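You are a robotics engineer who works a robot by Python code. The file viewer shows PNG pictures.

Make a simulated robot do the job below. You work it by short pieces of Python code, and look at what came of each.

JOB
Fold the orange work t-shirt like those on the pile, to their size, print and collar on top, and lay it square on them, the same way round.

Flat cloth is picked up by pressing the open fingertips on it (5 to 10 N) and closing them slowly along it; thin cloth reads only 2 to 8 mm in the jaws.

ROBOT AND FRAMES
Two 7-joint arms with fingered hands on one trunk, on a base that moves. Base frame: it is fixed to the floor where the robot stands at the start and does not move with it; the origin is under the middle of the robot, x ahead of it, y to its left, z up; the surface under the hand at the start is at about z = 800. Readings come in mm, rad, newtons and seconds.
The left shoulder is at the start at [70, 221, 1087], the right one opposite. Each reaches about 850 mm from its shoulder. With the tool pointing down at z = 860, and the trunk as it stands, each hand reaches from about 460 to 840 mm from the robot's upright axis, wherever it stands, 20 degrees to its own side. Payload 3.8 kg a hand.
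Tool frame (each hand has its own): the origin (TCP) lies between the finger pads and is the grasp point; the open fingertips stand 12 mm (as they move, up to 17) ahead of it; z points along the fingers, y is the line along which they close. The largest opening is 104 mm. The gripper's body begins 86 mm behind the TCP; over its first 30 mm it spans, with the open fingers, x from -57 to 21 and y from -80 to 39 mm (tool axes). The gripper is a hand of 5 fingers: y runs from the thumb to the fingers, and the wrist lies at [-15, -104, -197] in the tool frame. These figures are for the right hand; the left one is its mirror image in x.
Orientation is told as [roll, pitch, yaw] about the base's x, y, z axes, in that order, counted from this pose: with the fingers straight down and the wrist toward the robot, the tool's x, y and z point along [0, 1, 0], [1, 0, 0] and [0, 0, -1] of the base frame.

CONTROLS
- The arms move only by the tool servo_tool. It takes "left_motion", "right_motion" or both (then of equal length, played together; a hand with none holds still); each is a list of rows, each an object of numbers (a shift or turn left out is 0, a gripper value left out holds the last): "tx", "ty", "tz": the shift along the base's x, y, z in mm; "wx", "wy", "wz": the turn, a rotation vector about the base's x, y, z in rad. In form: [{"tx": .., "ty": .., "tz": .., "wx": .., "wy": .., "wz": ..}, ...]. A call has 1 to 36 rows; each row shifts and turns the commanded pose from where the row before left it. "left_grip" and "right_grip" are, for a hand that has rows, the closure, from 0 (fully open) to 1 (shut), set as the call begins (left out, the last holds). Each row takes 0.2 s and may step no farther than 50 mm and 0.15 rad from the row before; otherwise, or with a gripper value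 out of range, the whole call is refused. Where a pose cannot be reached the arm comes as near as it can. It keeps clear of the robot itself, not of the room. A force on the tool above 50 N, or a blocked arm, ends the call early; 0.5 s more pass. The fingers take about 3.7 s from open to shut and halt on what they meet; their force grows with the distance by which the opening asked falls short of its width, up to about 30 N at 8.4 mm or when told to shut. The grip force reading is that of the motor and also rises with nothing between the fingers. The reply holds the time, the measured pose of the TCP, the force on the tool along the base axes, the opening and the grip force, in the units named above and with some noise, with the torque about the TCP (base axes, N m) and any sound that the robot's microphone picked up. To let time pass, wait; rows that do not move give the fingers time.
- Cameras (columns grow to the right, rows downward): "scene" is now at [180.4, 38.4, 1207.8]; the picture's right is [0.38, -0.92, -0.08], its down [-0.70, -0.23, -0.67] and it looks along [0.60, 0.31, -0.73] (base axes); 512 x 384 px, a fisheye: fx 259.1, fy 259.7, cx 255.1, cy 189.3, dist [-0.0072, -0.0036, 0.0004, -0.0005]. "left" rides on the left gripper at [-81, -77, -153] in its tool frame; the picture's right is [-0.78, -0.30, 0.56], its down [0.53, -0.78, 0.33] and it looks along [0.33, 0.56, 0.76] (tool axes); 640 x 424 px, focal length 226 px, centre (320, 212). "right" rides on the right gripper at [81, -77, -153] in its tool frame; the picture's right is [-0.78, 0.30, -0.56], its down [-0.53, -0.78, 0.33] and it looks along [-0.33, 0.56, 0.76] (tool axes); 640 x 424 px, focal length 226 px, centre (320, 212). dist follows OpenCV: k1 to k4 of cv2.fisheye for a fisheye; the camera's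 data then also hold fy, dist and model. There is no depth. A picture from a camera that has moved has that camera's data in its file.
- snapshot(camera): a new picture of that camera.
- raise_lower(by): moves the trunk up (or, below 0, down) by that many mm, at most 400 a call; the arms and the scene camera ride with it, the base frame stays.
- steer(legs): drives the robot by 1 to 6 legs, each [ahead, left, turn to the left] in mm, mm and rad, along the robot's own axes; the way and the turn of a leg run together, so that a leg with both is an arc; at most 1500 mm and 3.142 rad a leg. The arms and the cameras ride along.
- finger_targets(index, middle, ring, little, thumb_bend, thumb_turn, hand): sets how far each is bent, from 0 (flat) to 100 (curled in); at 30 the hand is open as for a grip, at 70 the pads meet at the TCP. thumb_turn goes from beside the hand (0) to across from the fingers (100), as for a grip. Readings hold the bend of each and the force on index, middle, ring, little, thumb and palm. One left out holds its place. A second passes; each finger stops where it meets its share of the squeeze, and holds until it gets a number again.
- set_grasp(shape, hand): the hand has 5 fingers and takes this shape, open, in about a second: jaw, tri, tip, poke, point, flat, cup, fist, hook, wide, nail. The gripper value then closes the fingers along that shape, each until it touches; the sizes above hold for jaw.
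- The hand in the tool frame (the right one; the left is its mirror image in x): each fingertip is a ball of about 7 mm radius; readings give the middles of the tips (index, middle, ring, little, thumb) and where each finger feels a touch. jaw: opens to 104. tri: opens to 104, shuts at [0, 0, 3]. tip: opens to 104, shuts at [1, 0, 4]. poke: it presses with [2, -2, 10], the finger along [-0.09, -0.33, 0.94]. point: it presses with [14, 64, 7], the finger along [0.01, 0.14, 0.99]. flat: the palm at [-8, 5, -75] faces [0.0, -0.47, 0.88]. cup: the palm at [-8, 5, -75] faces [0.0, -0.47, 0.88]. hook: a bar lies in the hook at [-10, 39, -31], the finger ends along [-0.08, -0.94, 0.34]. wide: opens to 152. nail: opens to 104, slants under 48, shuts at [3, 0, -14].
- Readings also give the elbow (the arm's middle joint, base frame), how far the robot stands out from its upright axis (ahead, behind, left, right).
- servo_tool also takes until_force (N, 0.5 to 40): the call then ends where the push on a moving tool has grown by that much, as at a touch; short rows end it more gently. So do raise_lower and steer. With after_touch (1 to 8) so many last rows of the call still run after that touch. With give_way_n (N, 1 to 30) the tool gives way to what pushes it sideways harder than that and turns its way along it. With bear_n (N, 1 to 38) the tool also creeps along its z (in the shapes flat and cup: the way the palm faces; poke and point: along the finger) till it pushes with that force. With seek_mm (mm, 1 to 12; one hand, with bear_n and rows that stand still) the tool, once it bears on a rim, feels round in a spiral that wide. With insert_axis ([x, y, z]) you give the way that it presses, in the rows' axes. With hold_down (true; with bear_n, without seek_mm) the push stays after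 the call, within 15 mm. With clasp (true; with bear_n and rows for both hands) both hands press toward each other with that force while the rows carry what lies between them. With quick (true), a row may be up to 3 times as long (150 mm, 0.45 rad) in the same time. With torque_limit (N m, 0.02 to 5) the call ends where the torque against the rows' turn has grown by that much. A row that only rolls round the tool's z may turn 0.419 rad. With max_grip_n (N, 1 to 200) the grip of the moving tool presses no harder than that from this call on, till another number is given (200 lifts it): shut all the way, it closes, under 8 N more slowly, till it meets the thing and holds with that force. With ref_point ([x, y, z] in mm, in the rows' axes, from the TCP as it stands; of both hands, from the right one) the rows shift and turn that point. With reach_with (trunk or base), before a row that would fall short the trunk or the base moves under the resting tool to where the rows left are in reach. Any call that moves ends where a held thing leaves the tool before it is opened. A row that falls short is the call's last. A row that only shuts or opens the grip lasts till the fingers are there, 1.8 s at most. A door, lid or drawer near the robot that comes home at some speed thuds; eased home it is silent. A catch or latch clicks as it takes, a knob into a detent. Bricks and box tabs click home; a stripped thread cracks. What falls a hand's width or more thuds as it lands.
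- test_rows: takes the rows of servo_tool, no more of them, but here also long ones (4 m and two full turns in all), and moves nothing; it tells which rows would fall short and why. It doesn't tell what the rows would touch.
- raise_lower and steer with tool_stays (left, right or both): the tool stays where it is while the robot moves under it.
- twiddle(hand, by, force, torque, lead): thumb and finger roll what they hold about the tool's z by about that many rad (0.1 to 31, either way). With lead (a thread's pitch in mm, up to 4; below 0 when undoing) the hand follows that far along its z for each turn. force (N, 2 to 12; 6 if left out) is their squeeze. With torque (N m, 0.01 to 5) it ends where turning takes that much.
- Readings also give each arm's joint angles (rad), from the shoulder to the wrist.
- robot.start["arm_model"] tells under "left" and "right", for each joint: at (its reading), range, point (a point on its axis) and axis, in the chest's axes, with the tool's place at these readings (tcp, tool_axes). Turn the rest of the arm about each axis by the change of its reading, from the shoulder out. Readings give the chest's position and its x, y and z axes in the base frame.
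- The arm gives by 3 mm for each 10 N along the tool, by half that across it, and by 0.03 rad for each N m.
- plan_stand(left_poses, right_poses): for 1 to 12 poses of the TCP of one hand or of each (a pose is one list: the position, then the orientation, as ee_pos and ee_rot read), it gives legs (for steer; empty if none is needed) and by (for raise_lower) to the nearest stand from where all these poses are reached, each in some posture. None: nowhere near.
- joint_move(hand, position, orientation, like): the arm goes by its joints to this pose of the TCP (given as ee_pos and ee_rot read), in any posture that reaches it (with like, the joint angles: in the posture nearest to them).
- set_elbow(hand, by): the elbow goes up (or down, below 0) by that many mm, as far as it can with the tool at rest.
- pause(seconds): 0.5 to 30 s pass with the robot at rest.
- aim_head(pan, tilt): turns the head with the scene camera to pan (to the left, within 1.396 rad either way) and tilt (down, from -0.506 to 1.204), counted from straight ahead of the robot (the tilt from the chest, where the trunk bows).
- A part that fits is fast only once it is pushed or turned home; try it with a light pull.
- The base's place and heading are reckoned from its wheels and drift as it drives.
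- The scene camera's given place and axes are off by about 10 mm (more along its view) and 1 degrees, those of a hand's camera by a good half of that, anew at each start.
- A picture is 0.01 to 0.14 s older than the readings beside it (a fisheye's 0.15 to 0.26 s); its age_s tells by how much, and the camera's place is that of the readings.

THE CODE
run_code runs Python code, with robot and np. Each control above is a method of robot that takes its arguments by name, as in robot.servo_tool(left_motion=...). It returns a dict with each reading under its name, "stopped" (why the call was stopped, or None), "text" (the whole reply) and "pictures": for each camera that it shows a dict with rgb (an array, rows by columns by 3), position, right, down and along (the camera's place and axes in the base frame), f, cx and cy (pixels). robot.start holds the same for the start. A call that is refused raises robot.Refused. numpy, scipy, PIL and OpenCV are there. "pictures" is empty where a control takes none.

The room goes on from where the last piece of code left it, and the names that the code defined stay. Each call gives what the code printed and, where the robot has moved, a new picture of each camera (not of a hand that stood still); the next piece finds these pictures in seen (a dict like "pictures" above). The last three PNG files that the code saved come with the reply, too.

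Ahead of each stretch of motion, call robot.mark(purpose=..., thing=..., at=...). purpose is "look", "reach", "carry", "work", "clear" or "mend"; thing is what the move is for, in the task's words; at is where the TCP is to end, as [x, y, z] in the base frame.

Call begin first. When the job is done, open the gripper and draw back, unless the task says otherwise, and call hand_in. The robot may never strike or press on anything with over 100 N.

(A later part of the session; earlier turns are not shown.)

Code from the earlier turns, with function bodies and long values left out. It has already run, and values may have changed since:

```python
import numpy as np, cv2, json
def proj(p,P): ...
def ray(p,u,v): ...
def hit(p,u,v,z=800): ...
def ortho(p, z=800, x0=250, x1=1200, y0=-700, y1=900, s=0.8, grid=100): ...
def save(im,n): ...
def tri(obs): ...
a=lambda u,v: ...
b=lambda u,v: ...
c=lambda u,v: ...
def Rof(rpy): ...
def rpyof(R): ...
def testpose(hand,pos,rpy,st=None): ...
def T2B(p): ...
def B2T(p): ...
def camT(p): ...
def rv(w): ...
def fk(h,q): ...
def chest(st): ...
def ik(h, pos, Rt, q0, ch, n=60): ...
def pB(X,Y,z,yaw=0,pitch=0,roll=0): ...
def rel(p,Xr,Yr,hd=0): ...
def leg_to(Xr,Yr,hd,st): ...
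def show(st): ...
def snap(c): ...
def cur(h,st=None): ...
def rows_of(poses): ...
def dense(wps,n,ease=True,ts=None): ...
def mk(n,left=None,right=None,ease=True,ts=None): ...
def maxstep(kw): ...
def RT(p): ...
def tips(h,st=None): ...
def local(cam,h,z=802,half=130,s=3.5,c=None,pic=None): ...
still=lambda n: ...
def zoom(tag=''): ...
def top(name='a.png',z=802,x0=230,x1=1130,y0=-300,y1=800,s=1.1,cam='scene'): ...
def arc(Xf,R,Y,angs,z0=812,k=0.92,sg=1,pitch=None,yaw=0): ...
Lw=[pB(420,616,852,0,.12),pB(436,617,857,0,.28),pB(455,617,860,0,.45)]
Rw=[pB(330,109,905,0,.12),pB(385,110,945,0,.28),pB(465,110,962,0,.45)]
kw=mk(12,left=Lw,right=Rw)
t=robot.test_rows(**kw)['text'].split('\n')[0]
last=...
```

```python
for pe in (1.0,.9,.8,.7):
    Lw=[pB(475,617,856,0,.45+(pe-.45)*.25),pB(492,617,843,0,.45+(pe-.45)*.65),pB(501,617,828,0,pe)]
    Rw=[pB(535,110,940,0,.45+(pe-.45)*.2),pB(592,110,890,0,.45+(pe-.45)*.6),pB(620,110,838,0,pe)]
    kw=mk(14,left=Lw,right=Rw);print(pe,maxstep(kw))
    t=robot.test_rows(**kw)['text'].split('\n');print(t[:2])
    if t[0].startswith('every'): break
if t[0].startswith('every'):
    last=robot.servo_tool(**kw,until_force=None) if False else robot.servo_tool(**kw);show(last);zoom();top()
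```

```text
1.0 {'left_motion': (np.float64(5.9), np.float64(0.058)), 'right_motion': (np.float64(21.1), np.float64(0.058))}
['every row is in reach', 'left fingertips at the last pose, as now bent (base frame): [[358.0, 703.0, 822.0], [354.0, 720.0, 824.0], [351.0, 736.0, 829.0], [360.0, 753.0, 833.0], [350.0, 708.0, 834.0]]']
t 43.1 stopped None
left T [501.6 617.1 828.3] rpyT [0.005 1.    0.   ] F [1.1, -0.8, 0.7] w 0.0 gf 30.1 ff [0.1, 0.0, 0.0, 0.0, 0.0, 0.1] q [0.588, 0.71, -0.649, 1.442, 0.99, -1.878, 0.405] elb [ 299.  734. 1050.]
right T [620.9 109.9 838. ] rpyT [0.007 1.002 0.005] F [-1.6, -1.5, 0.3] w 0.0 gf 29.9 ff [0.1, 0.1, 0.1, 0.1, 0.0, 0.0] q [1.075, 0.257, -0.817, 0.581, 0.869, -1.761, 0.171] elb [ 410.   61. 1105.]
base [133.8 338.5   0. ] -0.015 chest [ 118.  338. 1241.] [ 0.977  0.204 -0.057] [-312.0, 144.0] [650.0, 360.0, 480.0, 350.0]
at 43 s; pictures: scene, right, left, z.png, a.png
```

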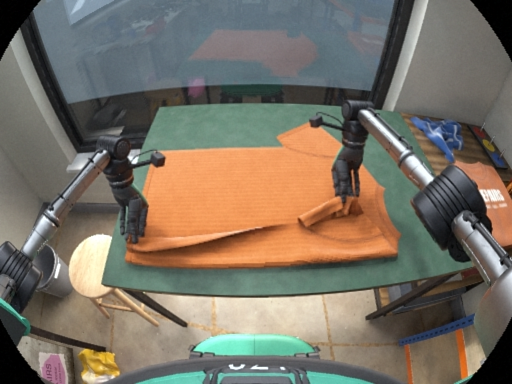

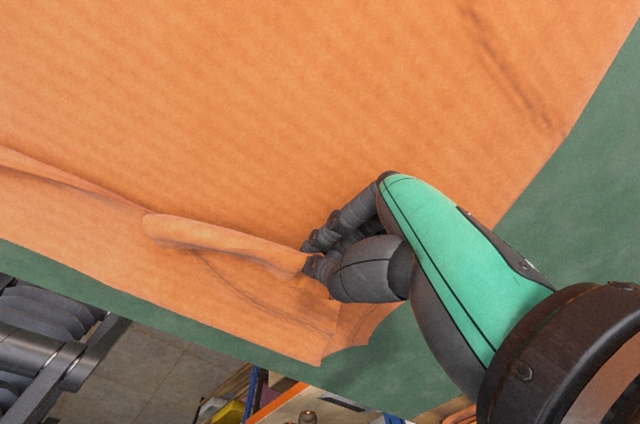

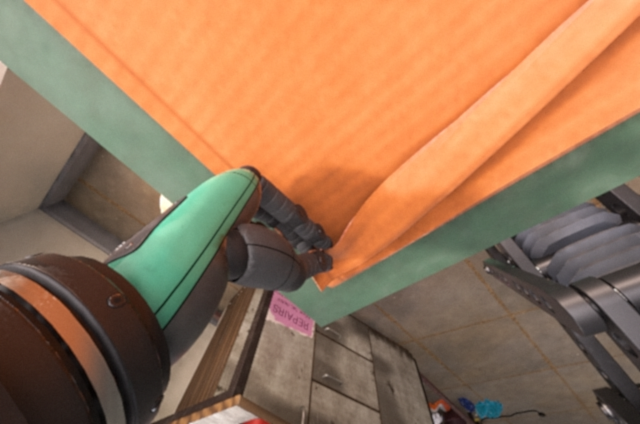

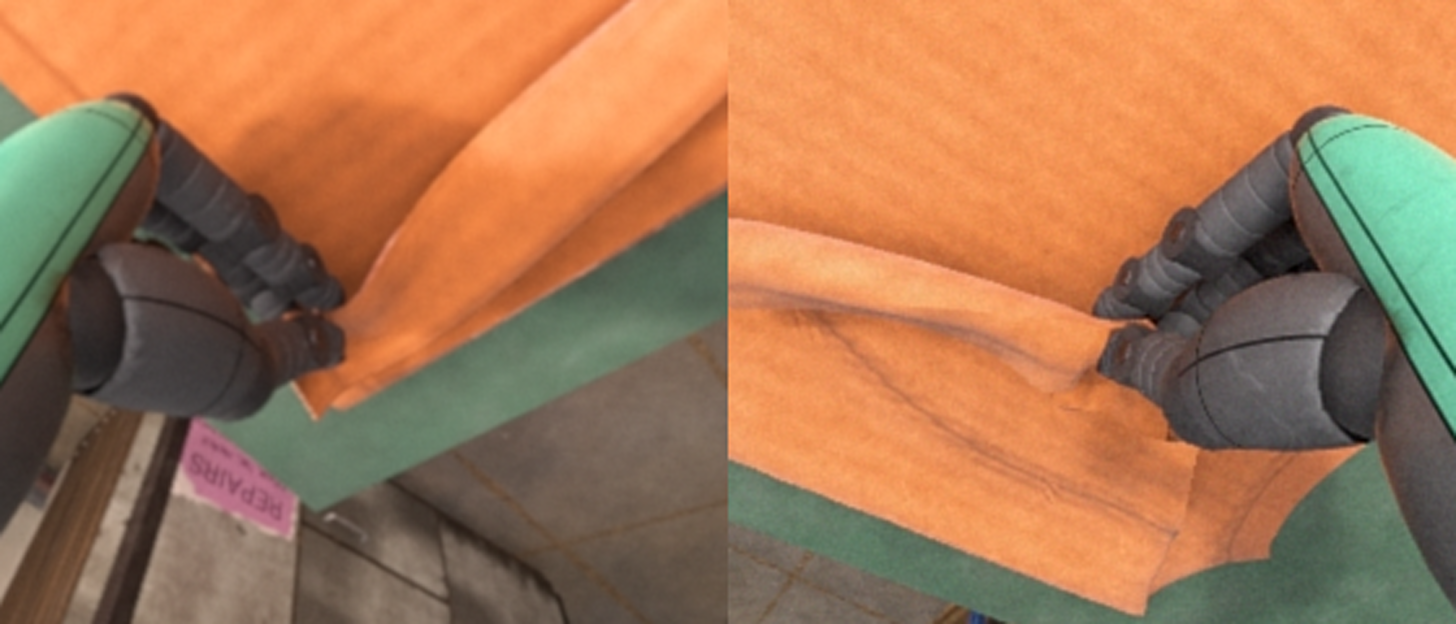

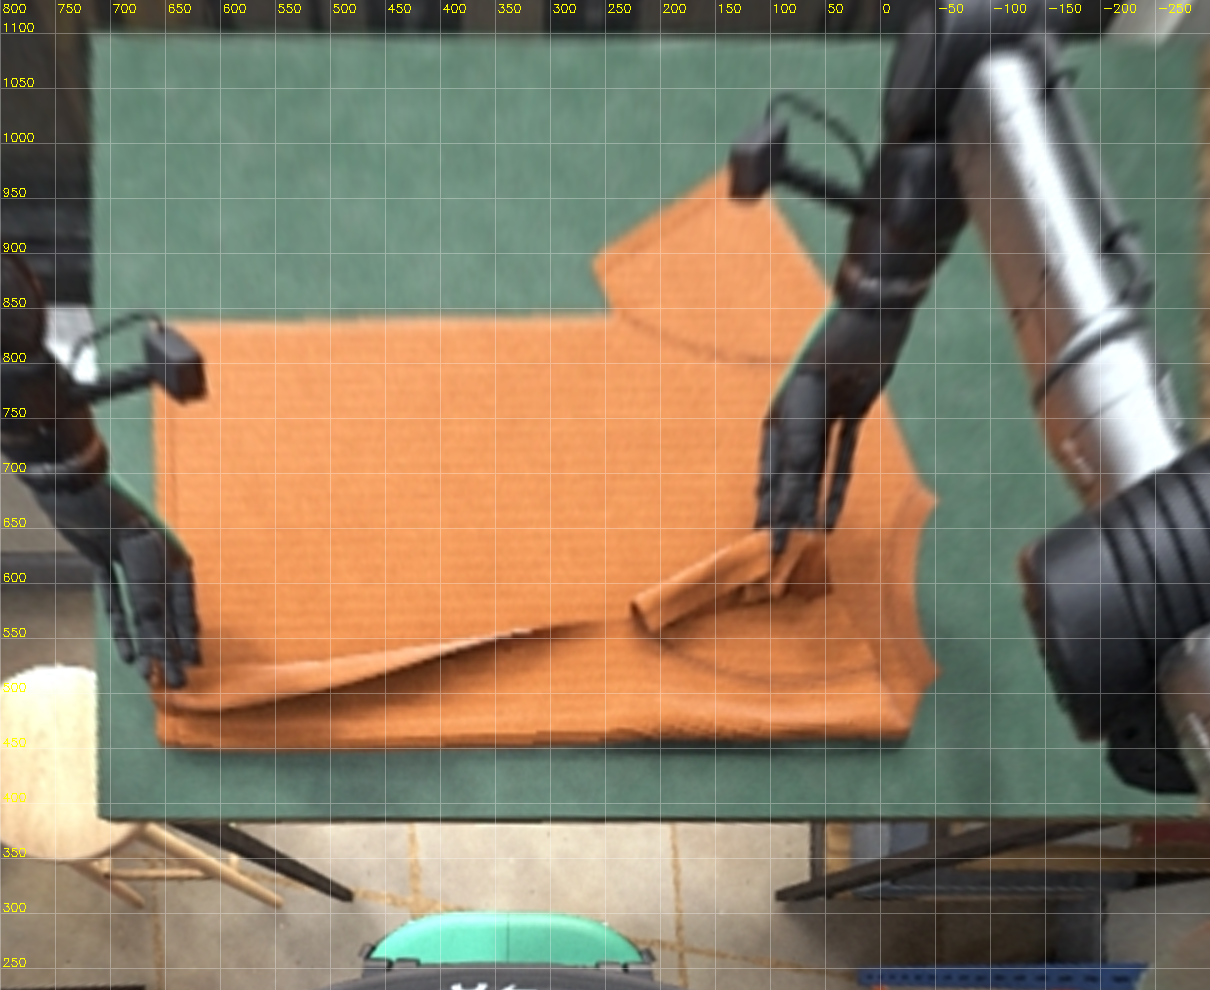

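```python
robot.mark(purpose="clear",thing="near side of the t-shirt",at=pB(700,110,900)[:3])
kw=mk(14,left=[pB(502,617,829,0,.98),pB(515,617,832,0,.85),pB(560,617,845,0,.55),pB(610,617,900,0,.2)],
      right=[pB(621,110,838,0,.98),pB(634,110,839,0,.85),pB(680,110,850,0,.5),pB(725,110,905,0,.2)],ts=[0,.25,.45,.72,1],ease=False);print(maxstep(kw))
t=robot.test_rows(**kw)['text'].split('\n');print(t[:2])
if t[0].startswith('every'):
    last=robot.servo_tool(**kw,left_grip=.65,right_grip=.65);show(last);top()
```

```text
{'left_motion': (np.float64(22.8), np.float64(0.089)), 'right_motion': (np.float64(22.0), np.float64(0.093))}
['every row is in reach', 'left fingertips at the last pose, as now bent (base frame): [[468.0, 727.0, 894.0], [464.0, 744.0, 895.0], [457.0, 759.0, 899.0], [459.0, 775.0, 911.0], [454.0, 730.0, 898.0]]']
t 46.7 stopped None
left T [609.7 616.5 900.1] rpyT [-0.001  0.199  0.   ] F [0.2, 0.0, -0.1] w 37.2 gf 0.1 ff [0.1, 0.0, 0.1, 0.1, 0.0, 0.0] q [0.421, 0.902, -0.449, 1.887, 0.75, -1.368, 0.545] elb [ 255.  779. 1070.]
right T [724.6 110.4 904.9] rpyT [-0.003  0.197 -0.005] F [-0.3, 0.2, 0.9] w 35.7 gf 0.0 ff [0.0, 0.1, 0.1, 0.0, 0.1, 0.0] q [0.874, 0.564, -0.726, 1.361, 0.679, -1.346, 0.459] elb [ 357.  -25. 1080.]
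base [133.8 338.5   0. ] -0.015 chest [ 118.  338. 1241.] [ 0.977  0.204 -0.056] [-312.0, 144.0] [660.0, 360.0, 520.0, 440.0]
at 47 s; pictures: scene, right, left, a.png
```

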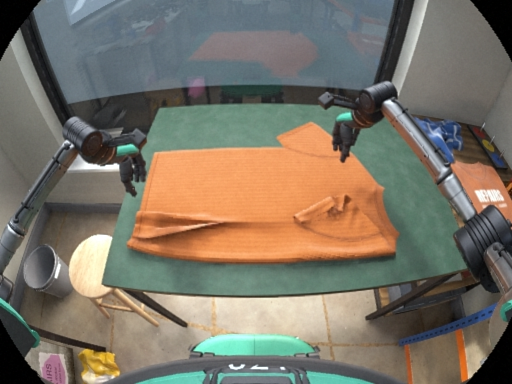

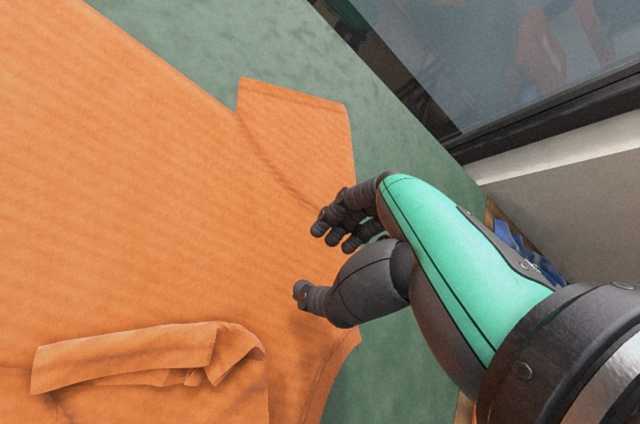

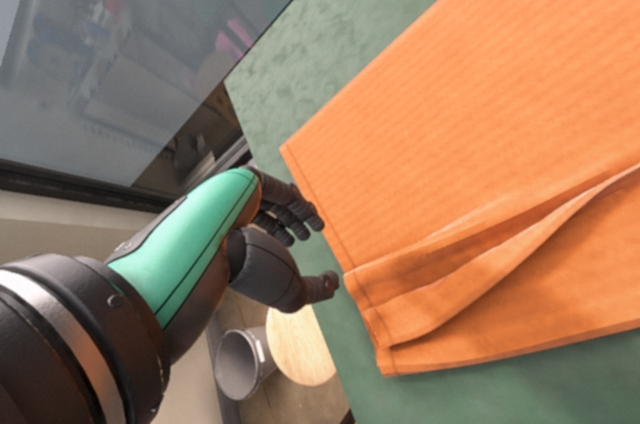

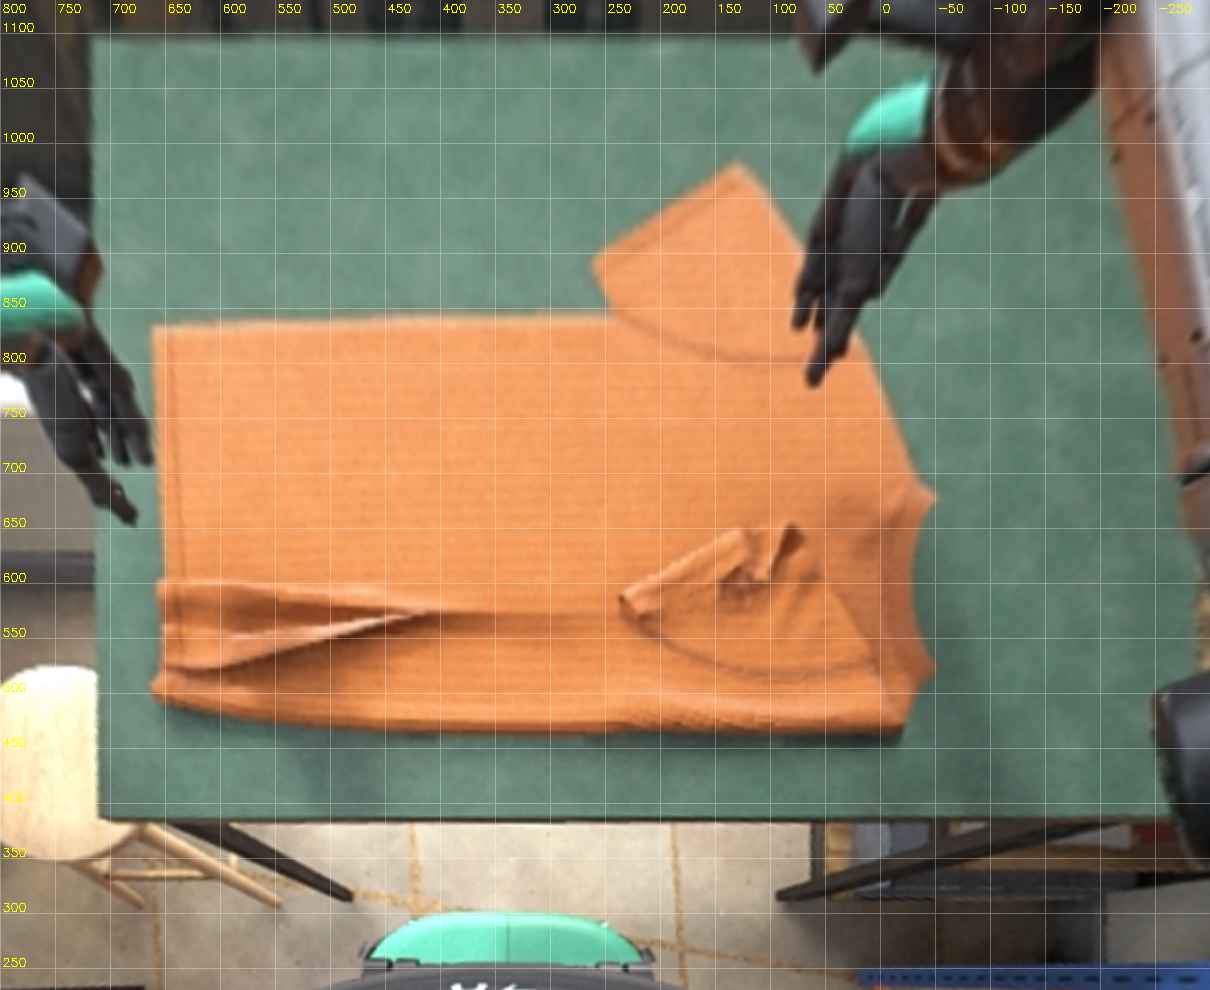

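```python
Lc=snap('left');Sc4=snap('scene');Rc=snap('right')
save(cv2.resize(Lc['rgb'][120:400,300:640],None,fx=3.8,fy=3.8,interpolation=cv2.INTER_CUBIC),'a.png')
save(ortho(camT(Lc),z=806,x0=420,x1=700,y0=340,y1=700,s=3.2,grid=20),'b.png')
save(ortho(camT(Sc4),z=806,x0=420,x1=700,y0=340,y1=700,s=3.2,grid=20),'c.png')
print(B2T(Lc['position']),B2T(Sc4['position']))
```

```text
[ 564.32578023  535.47293467 1065.7       ] [ 242.38958936  336.69222886 1355.        ]
at 47 s; pictures: a.png, b.png, c.png
```

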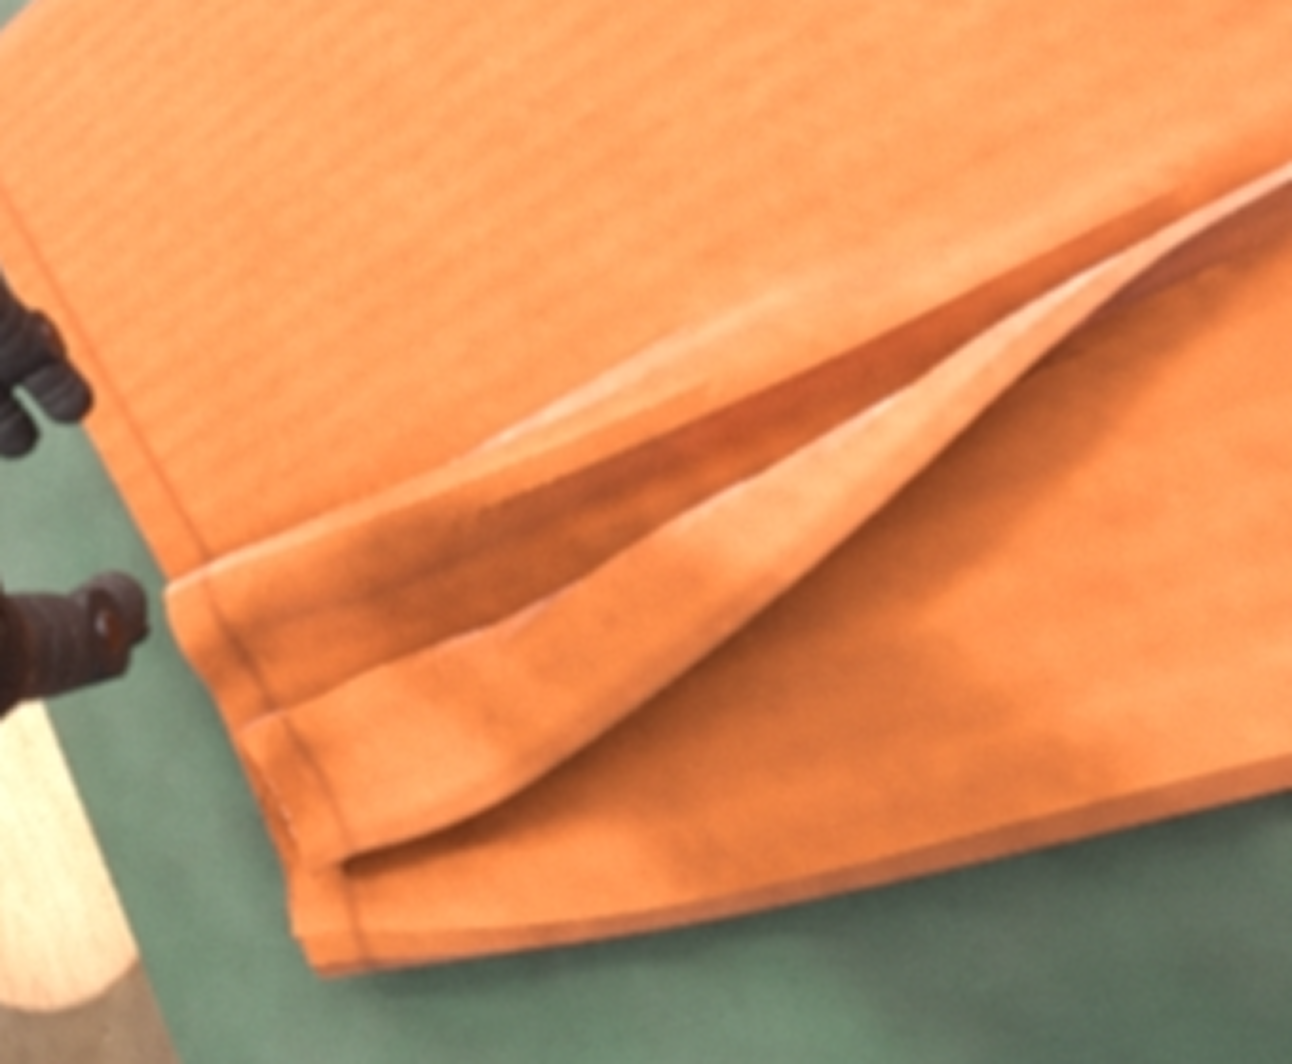

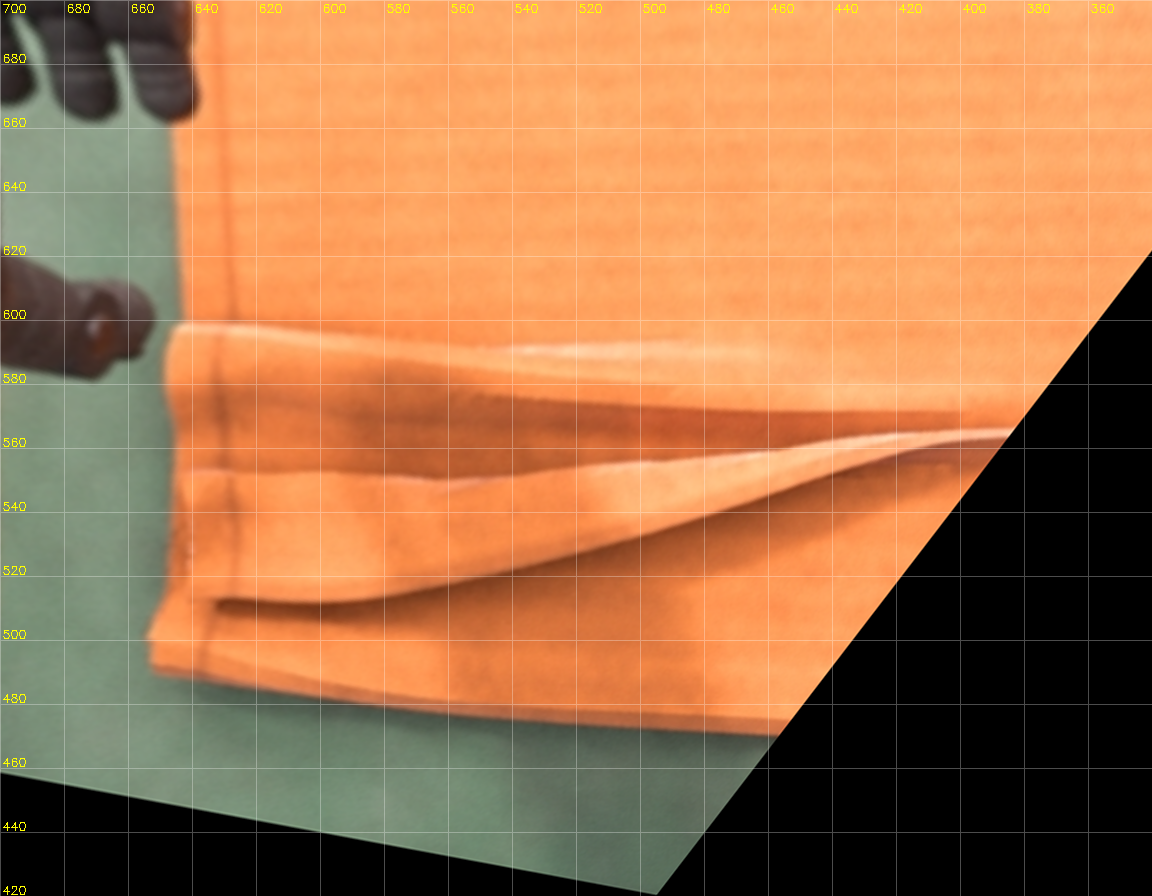

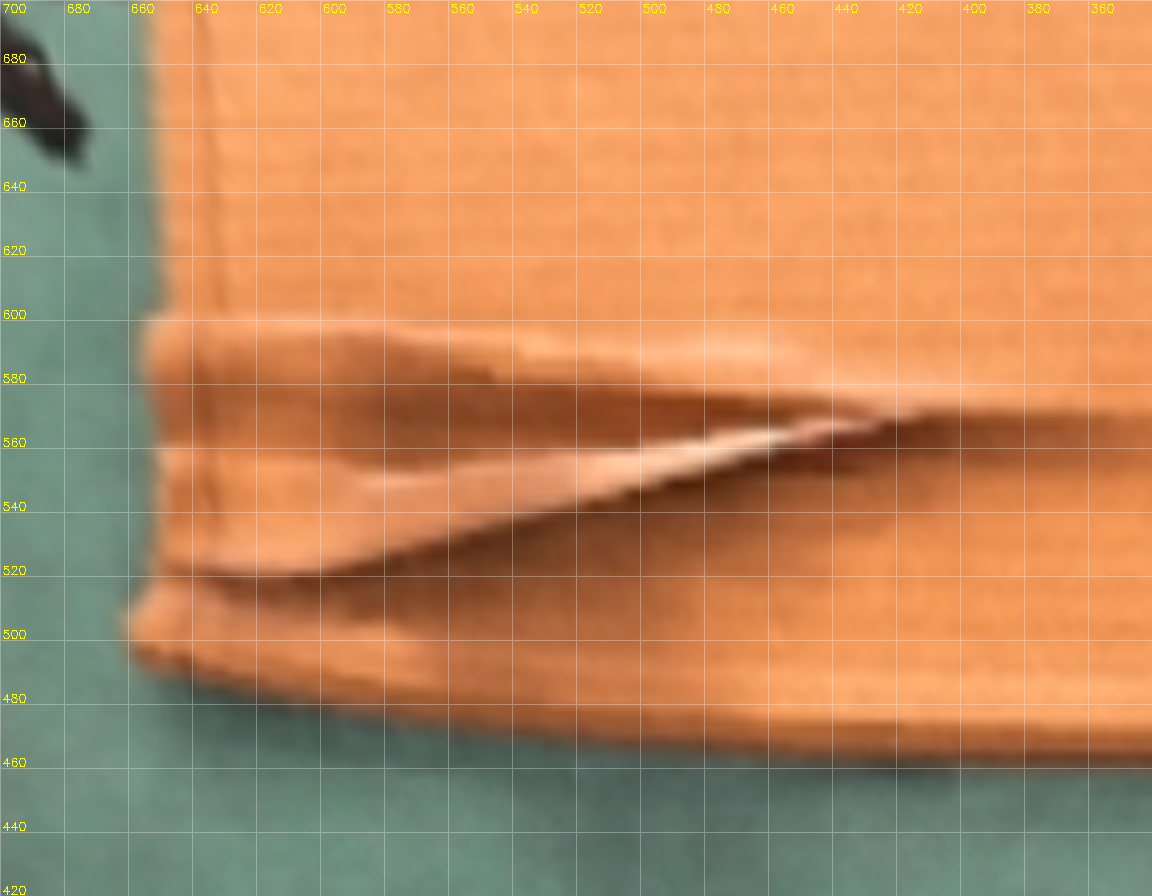

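```python
save(cv2.resize(Rc['rgb'][280:424,0:330],None,fx=4,fy=4,interpolation=cv2.INTER_CUBIC),'a.png')
save(ortho(camT(Rc),z=810,x0=440,x1=720,y0=-60,y1=300,s=3.2,grid=20),'b.png')
save(ortho(camT(Sc4),z=810,x0=440,x1=720,y0=-60,y1=300,s=3.2,grid=20),'c.png')
print(B2T(Rc['position']))
```

```text
[ 679.76632973  193.22447298 1069.3       ]
at 47 s; pictures: a.png, b.png, c.png
```

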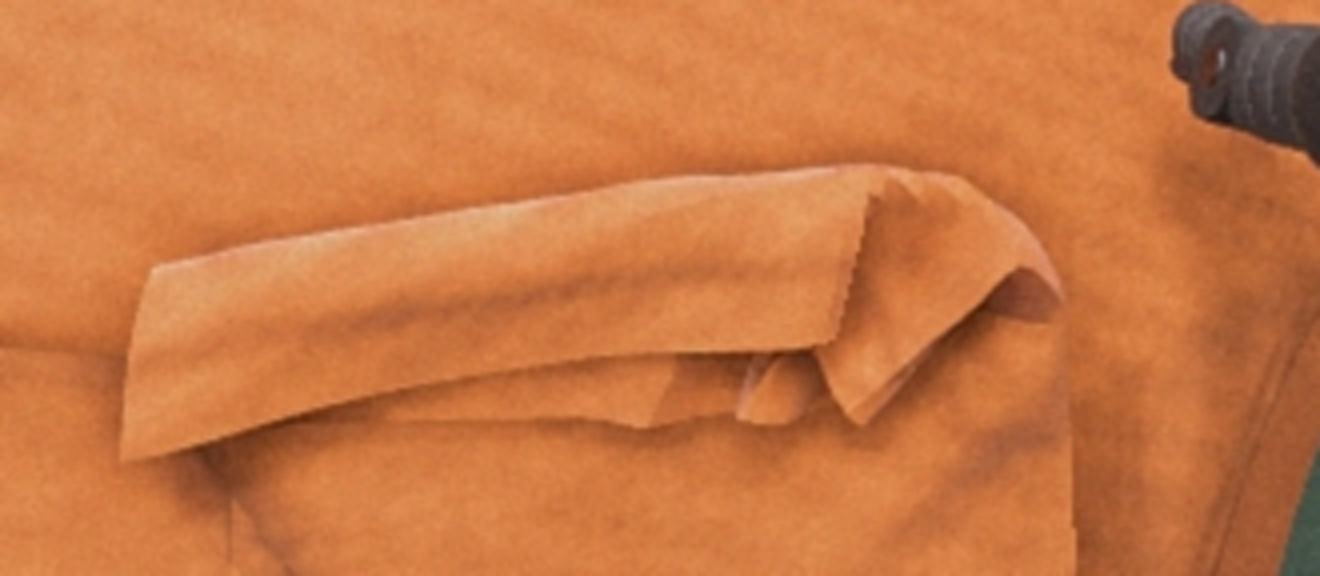

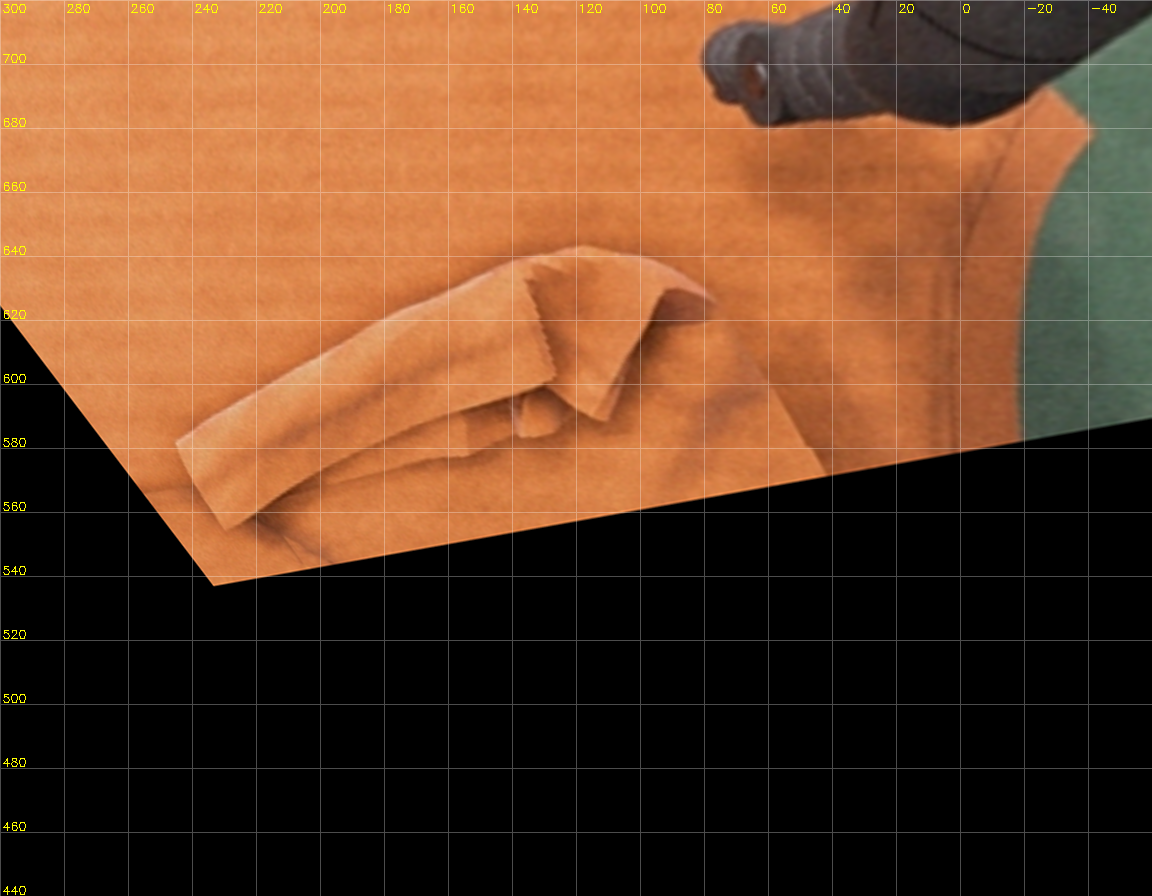

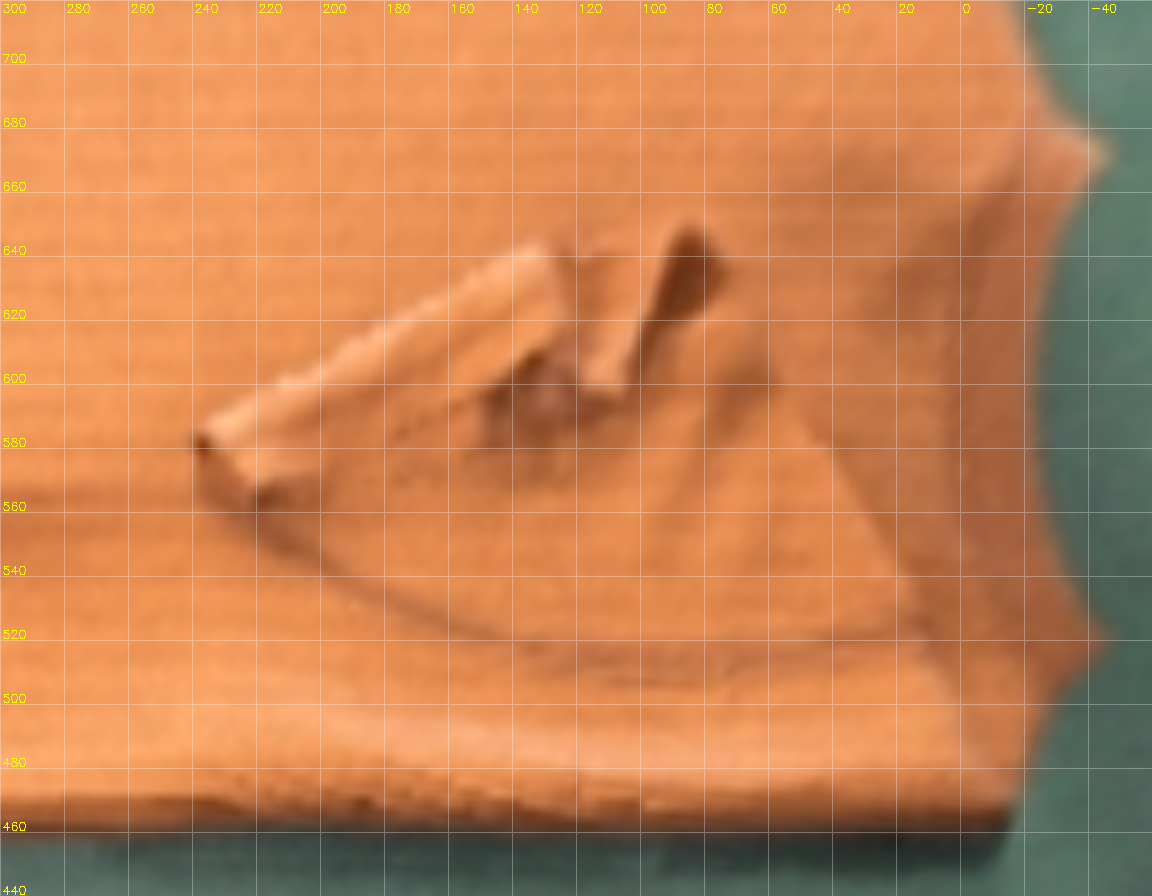

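```python
robot.mark(purpose="mend",thing="pleat and turned-back edges of the near flap",at=pB(495,560,812)[:3])
kw=mk(12,left=[pB(520,572,870,0,-.05),pB(495,560,842,0,-.15),pB(495,560,823,0,-.15)],right=[pB(600,128,880,.18,-.03),pB(558,135,850,.25,-.12),pB(558,135,829,.25,-.12)],ts=[0,.5,.8,1]);print(maxstep(kw))
t=robot.test_rows(**kw)['text'].split('\n');print(t[0])
if t[0].startswith('every'):
    last=robot.servo_tool(**kw,left_grip=.92,right_grip=.885)
    last=robot.servo_tool(left_motion=still(5),right_motion=still(5),bear_n=4);show(last);print(tips('left').round(),tips('right').round());zoom()
```

```text
{'left_motion': (np.float64(19.4), np.float64(0.051)), 'right_motion': (np.float64(23.7), np.float64(0.059))}
every row is in reach
t 50.8 stopped None
left T [496.1 560.2 815.8] rpyT [-0.005 -0.151 -0.003] F [0.1, 0.3, 0.4] w 7.2 gf 0.2 ff [0.0, 0.0, 0.0, 0.1, 0.0, 0.0] q [-0.291, 0.984, -0.419, 2.264, -0.066, -0.925, 1.087] elb [ 128.  796. 1069.]
right T [558.6 134.4 820.8] rpyT [-0.03  -0.115  0.255] F [-0.1, 0.0, 0.4] w 11.1 gf 0.2 ff [0.0, 0.0, 0.0, 0.0, 0.0, 0.0] q [0.148, 0.984, -0.667, 2.072, 0.286, -0.838, 0.737] elb [ 193. -117. 1065.]
base [133.8 338.5   0. ] -0.015 chest [ 117.  338. 1241.] [ 0.977  0.204 -0.056] [-312.0, 144.0] [480.0, 360.0, 540.0, 530.0]
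[[508. 554. 814.]
 [508. 571. 813.]
 [508. 589. 817.]
 [507. 602. 830.]
 [484. 560. 810.]] [[571. 144. 818.]
 [575. 127. 819.]
 [578. 112. 822.]
 [584.  96. 836.]
 [546. 132. 816.]]
at 51 s; pictures: scene, right, left, z.png
```

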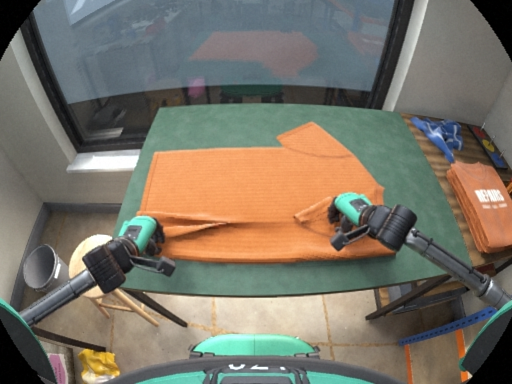

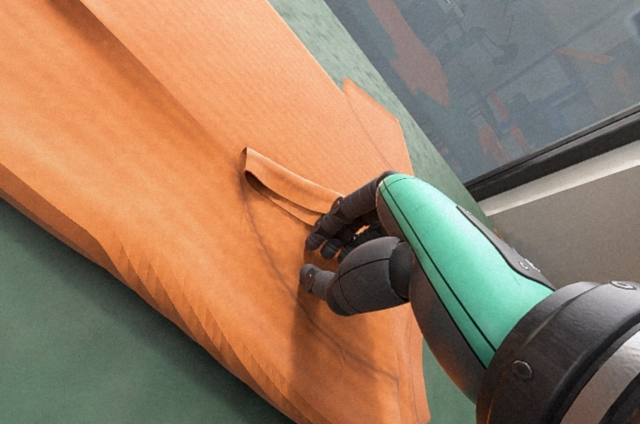

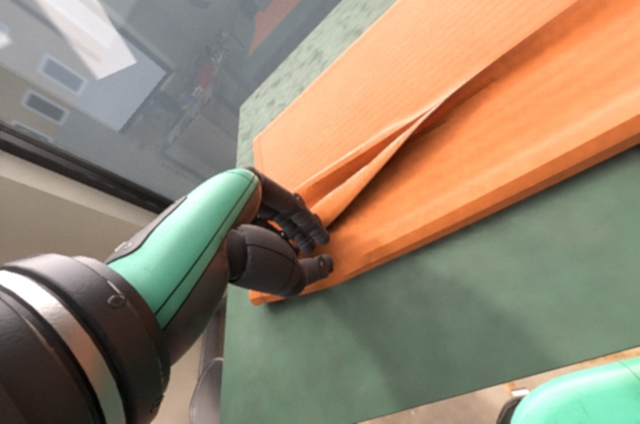

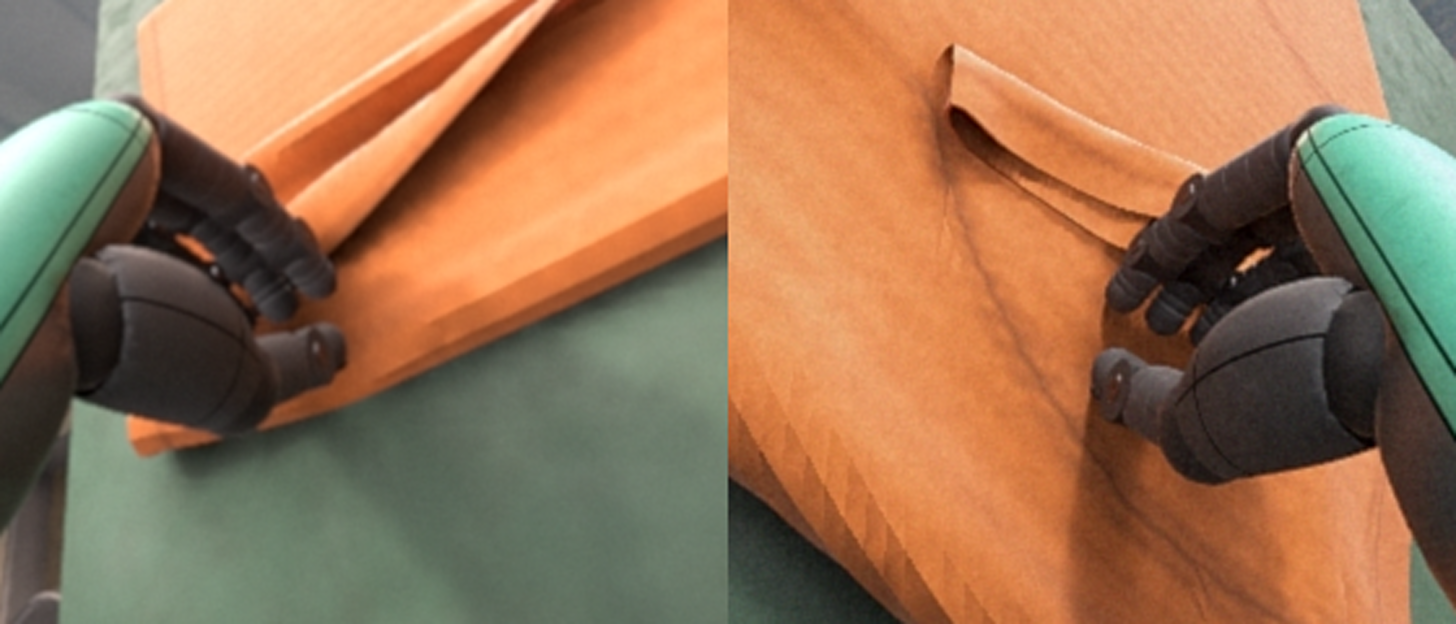

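```python
def trow(dX=0,dY=0,dz=0):
    d=T2B([dX,dY,dz]);return dict(tx=float(d[0]),ty=float(d[1]),tz=float(d[2]))
last=robot.servo_tool(left_motion=still(5)+[trow(-v) for v in (2,4,5,5,5,4,2)],right_motion=still(12),bear_n=4);show(last);zoom();top()
```

```text
t 53.9 stopped None
left T [470.8 560.1 813.3] rpyT [-0.005 -0.154 -0.004] F [1.8, 0.4, 5.6] w 9.3 gf 0.0 ff [0.0, 0.0, 0.0, 0.0, 0.1, 0.1] q [-0.407, 1.007, -0.382, 2.313, -0.15, -0.911, 1.148] elb [ 112.  800. 1079.]
right T [559.4 134.5 819.1] rpyT [-0.03  -0.115  0.255] F [-0.4, -0.3, 4.4] w 11.4 gf 0.2 ff [0.0, 0.0, 0.1, 0.0, 0.1, 0.1] q [0.152, 0.977, -0.668, 2.065, 0.284, -0.834, 0.733] elb [ 194. -116. 1064.]
base [133.8 338.5   0. ] -0.015 chest [ 117.  338. 1241.] [ 0.977  0.204 -0.056] [-312.0, 144.0] [480.0, 360.0, 540.0, 530.0]
at 54 s; pictures: scene, left, z.png, a.png
```

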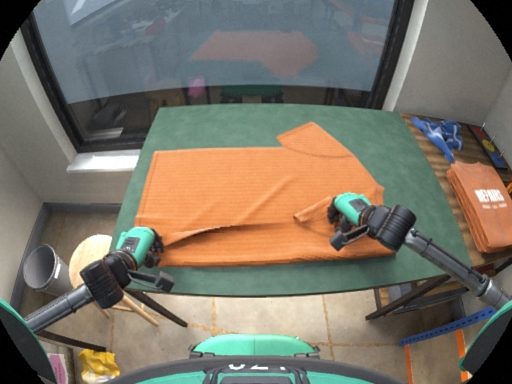

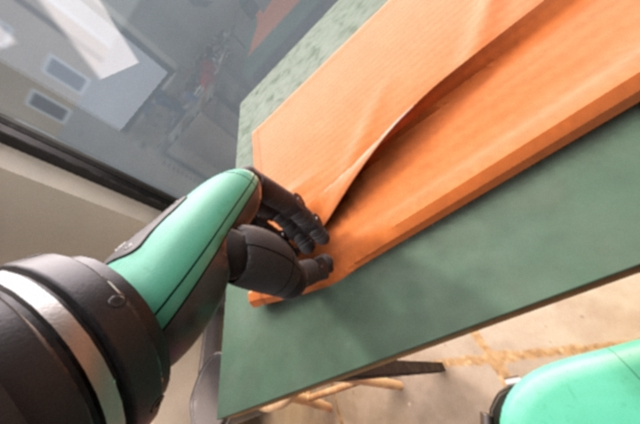

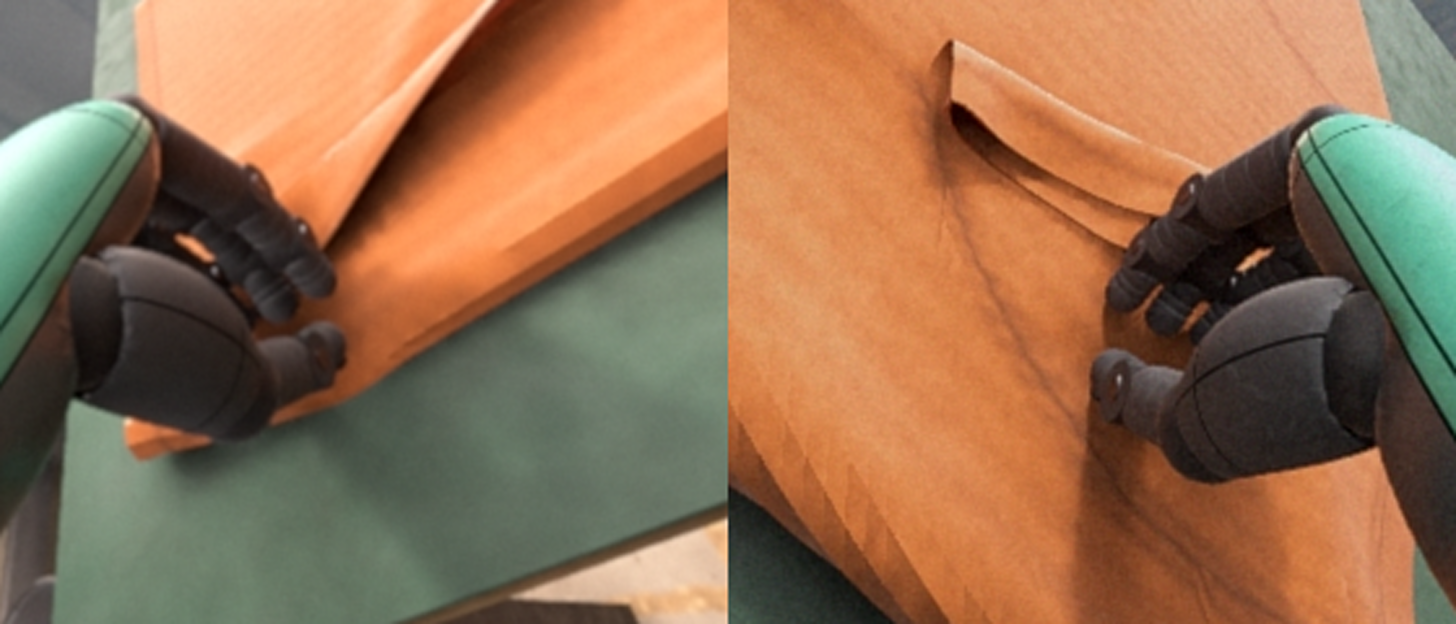

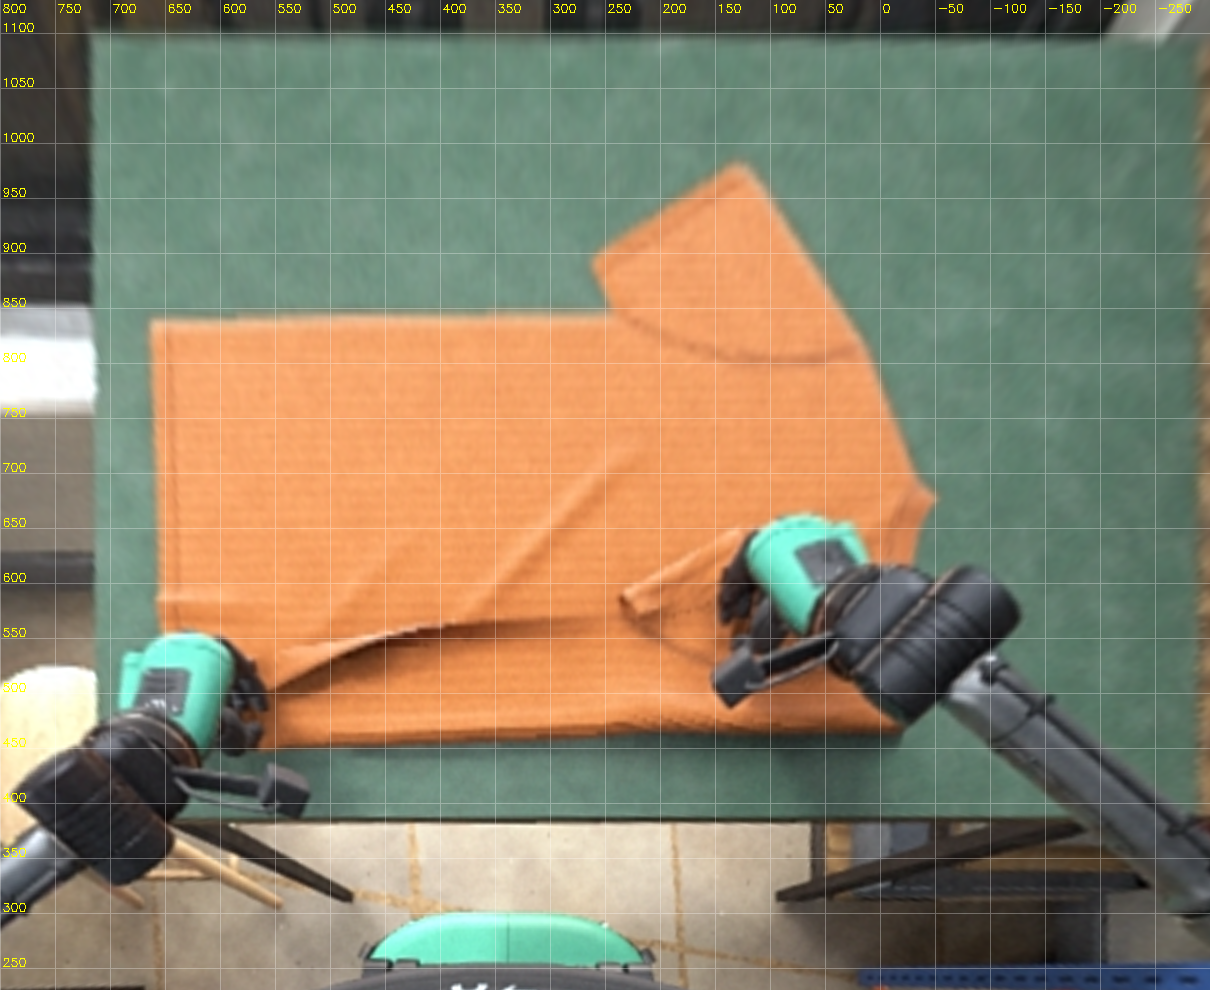

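```python
last=robot.finger_targets(index=14,middle=14,ring=14,little=14,hand='left');show(last);print(tips('left').round())
last=robot.finger_targets(index=10,middle=10,ring=10,little=10,hand='right');show(last);print(tips('right').round());zoom();top()
```

```text
t 55.6 stopped None
left T [471.  559.6 814.2] rpyT [-0.005 -0.154 -0.004] F [1.6, -0.1, 7.3] w 67.8 gf 0.1 ff [0.0, 0.1, 0.0, 0.0, 0.0, 0.1] q [-0.407, 1.009, -0.382, 2.314, -0.147, -0.913, 1.147] elb [ 112.  800. 1079.]
right T [559.3 134.4 819.1] rpyT [-0.03  -0.115  0.255] F [-0.3, -0.1, 4.3] w 11.4 gf 0.0 ff [0.0, 0.0, 0.0, 0.0, 0.1, 0.0] q [0.152, 0.977, -0.668, 2.065, 0.284, -0.834, 0.733] elb [ 194. -116. 1064.]
base [133.8 338.5   0. ] -0.015 chest [ 117.  338. 1241.] [ 0.977  0.204 -0.056] [-312.0, 144.0] [480.0, 360.0, 540.0, 530.0]
[[539. 552. 827.]
 [543. 570. 822.]
 [543. 588. 832.]
 [532. 608. 850.]
 [459. 560. 809.]]
t 57.1 stopped None
left T [470.9 559.5 814.5] rpyT [-0.005 -0.154 -0.004] F [1.5, 0.2, 7.7] w 80.4 gf 0.0 ff [0.0, 0.0, 0.0, 0.0, 0.1, 0.0] q [-0.407, 1.009, -0.382, 2.316, -0.145, -0.915, 1.147] elb [ 112.  800. 1080.]
right T [559.2 134.4 819.2] rpyT [-0.03  -0.115  0.255] F [-0.4, -0.2, 4.5] w 69.6 gf 0.1 ff [0.1, 0.0, 0.0, 0.0, 0.1, 0.0] q [0.152, 0.979, -0.668, 2.065, 0.284, -0.836, 0.733] elb [ 194. -116. 1064.]
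base [133.8 338.5   0. ] -0.015 chest [ 117.  337. 1241.] [ 0.977  0.204 -0.055] [-312.0, 144.0] [520.0, 360.0, 540.0, 530.0]
[[624. 159. 829.]
 [633. 142. 826.]
 [639. 124. 835.]
 [633. 103. 856.]
 [547. 132. 814.]]
at 58 s; pictures: scene, right, left, z.png, a.png
```

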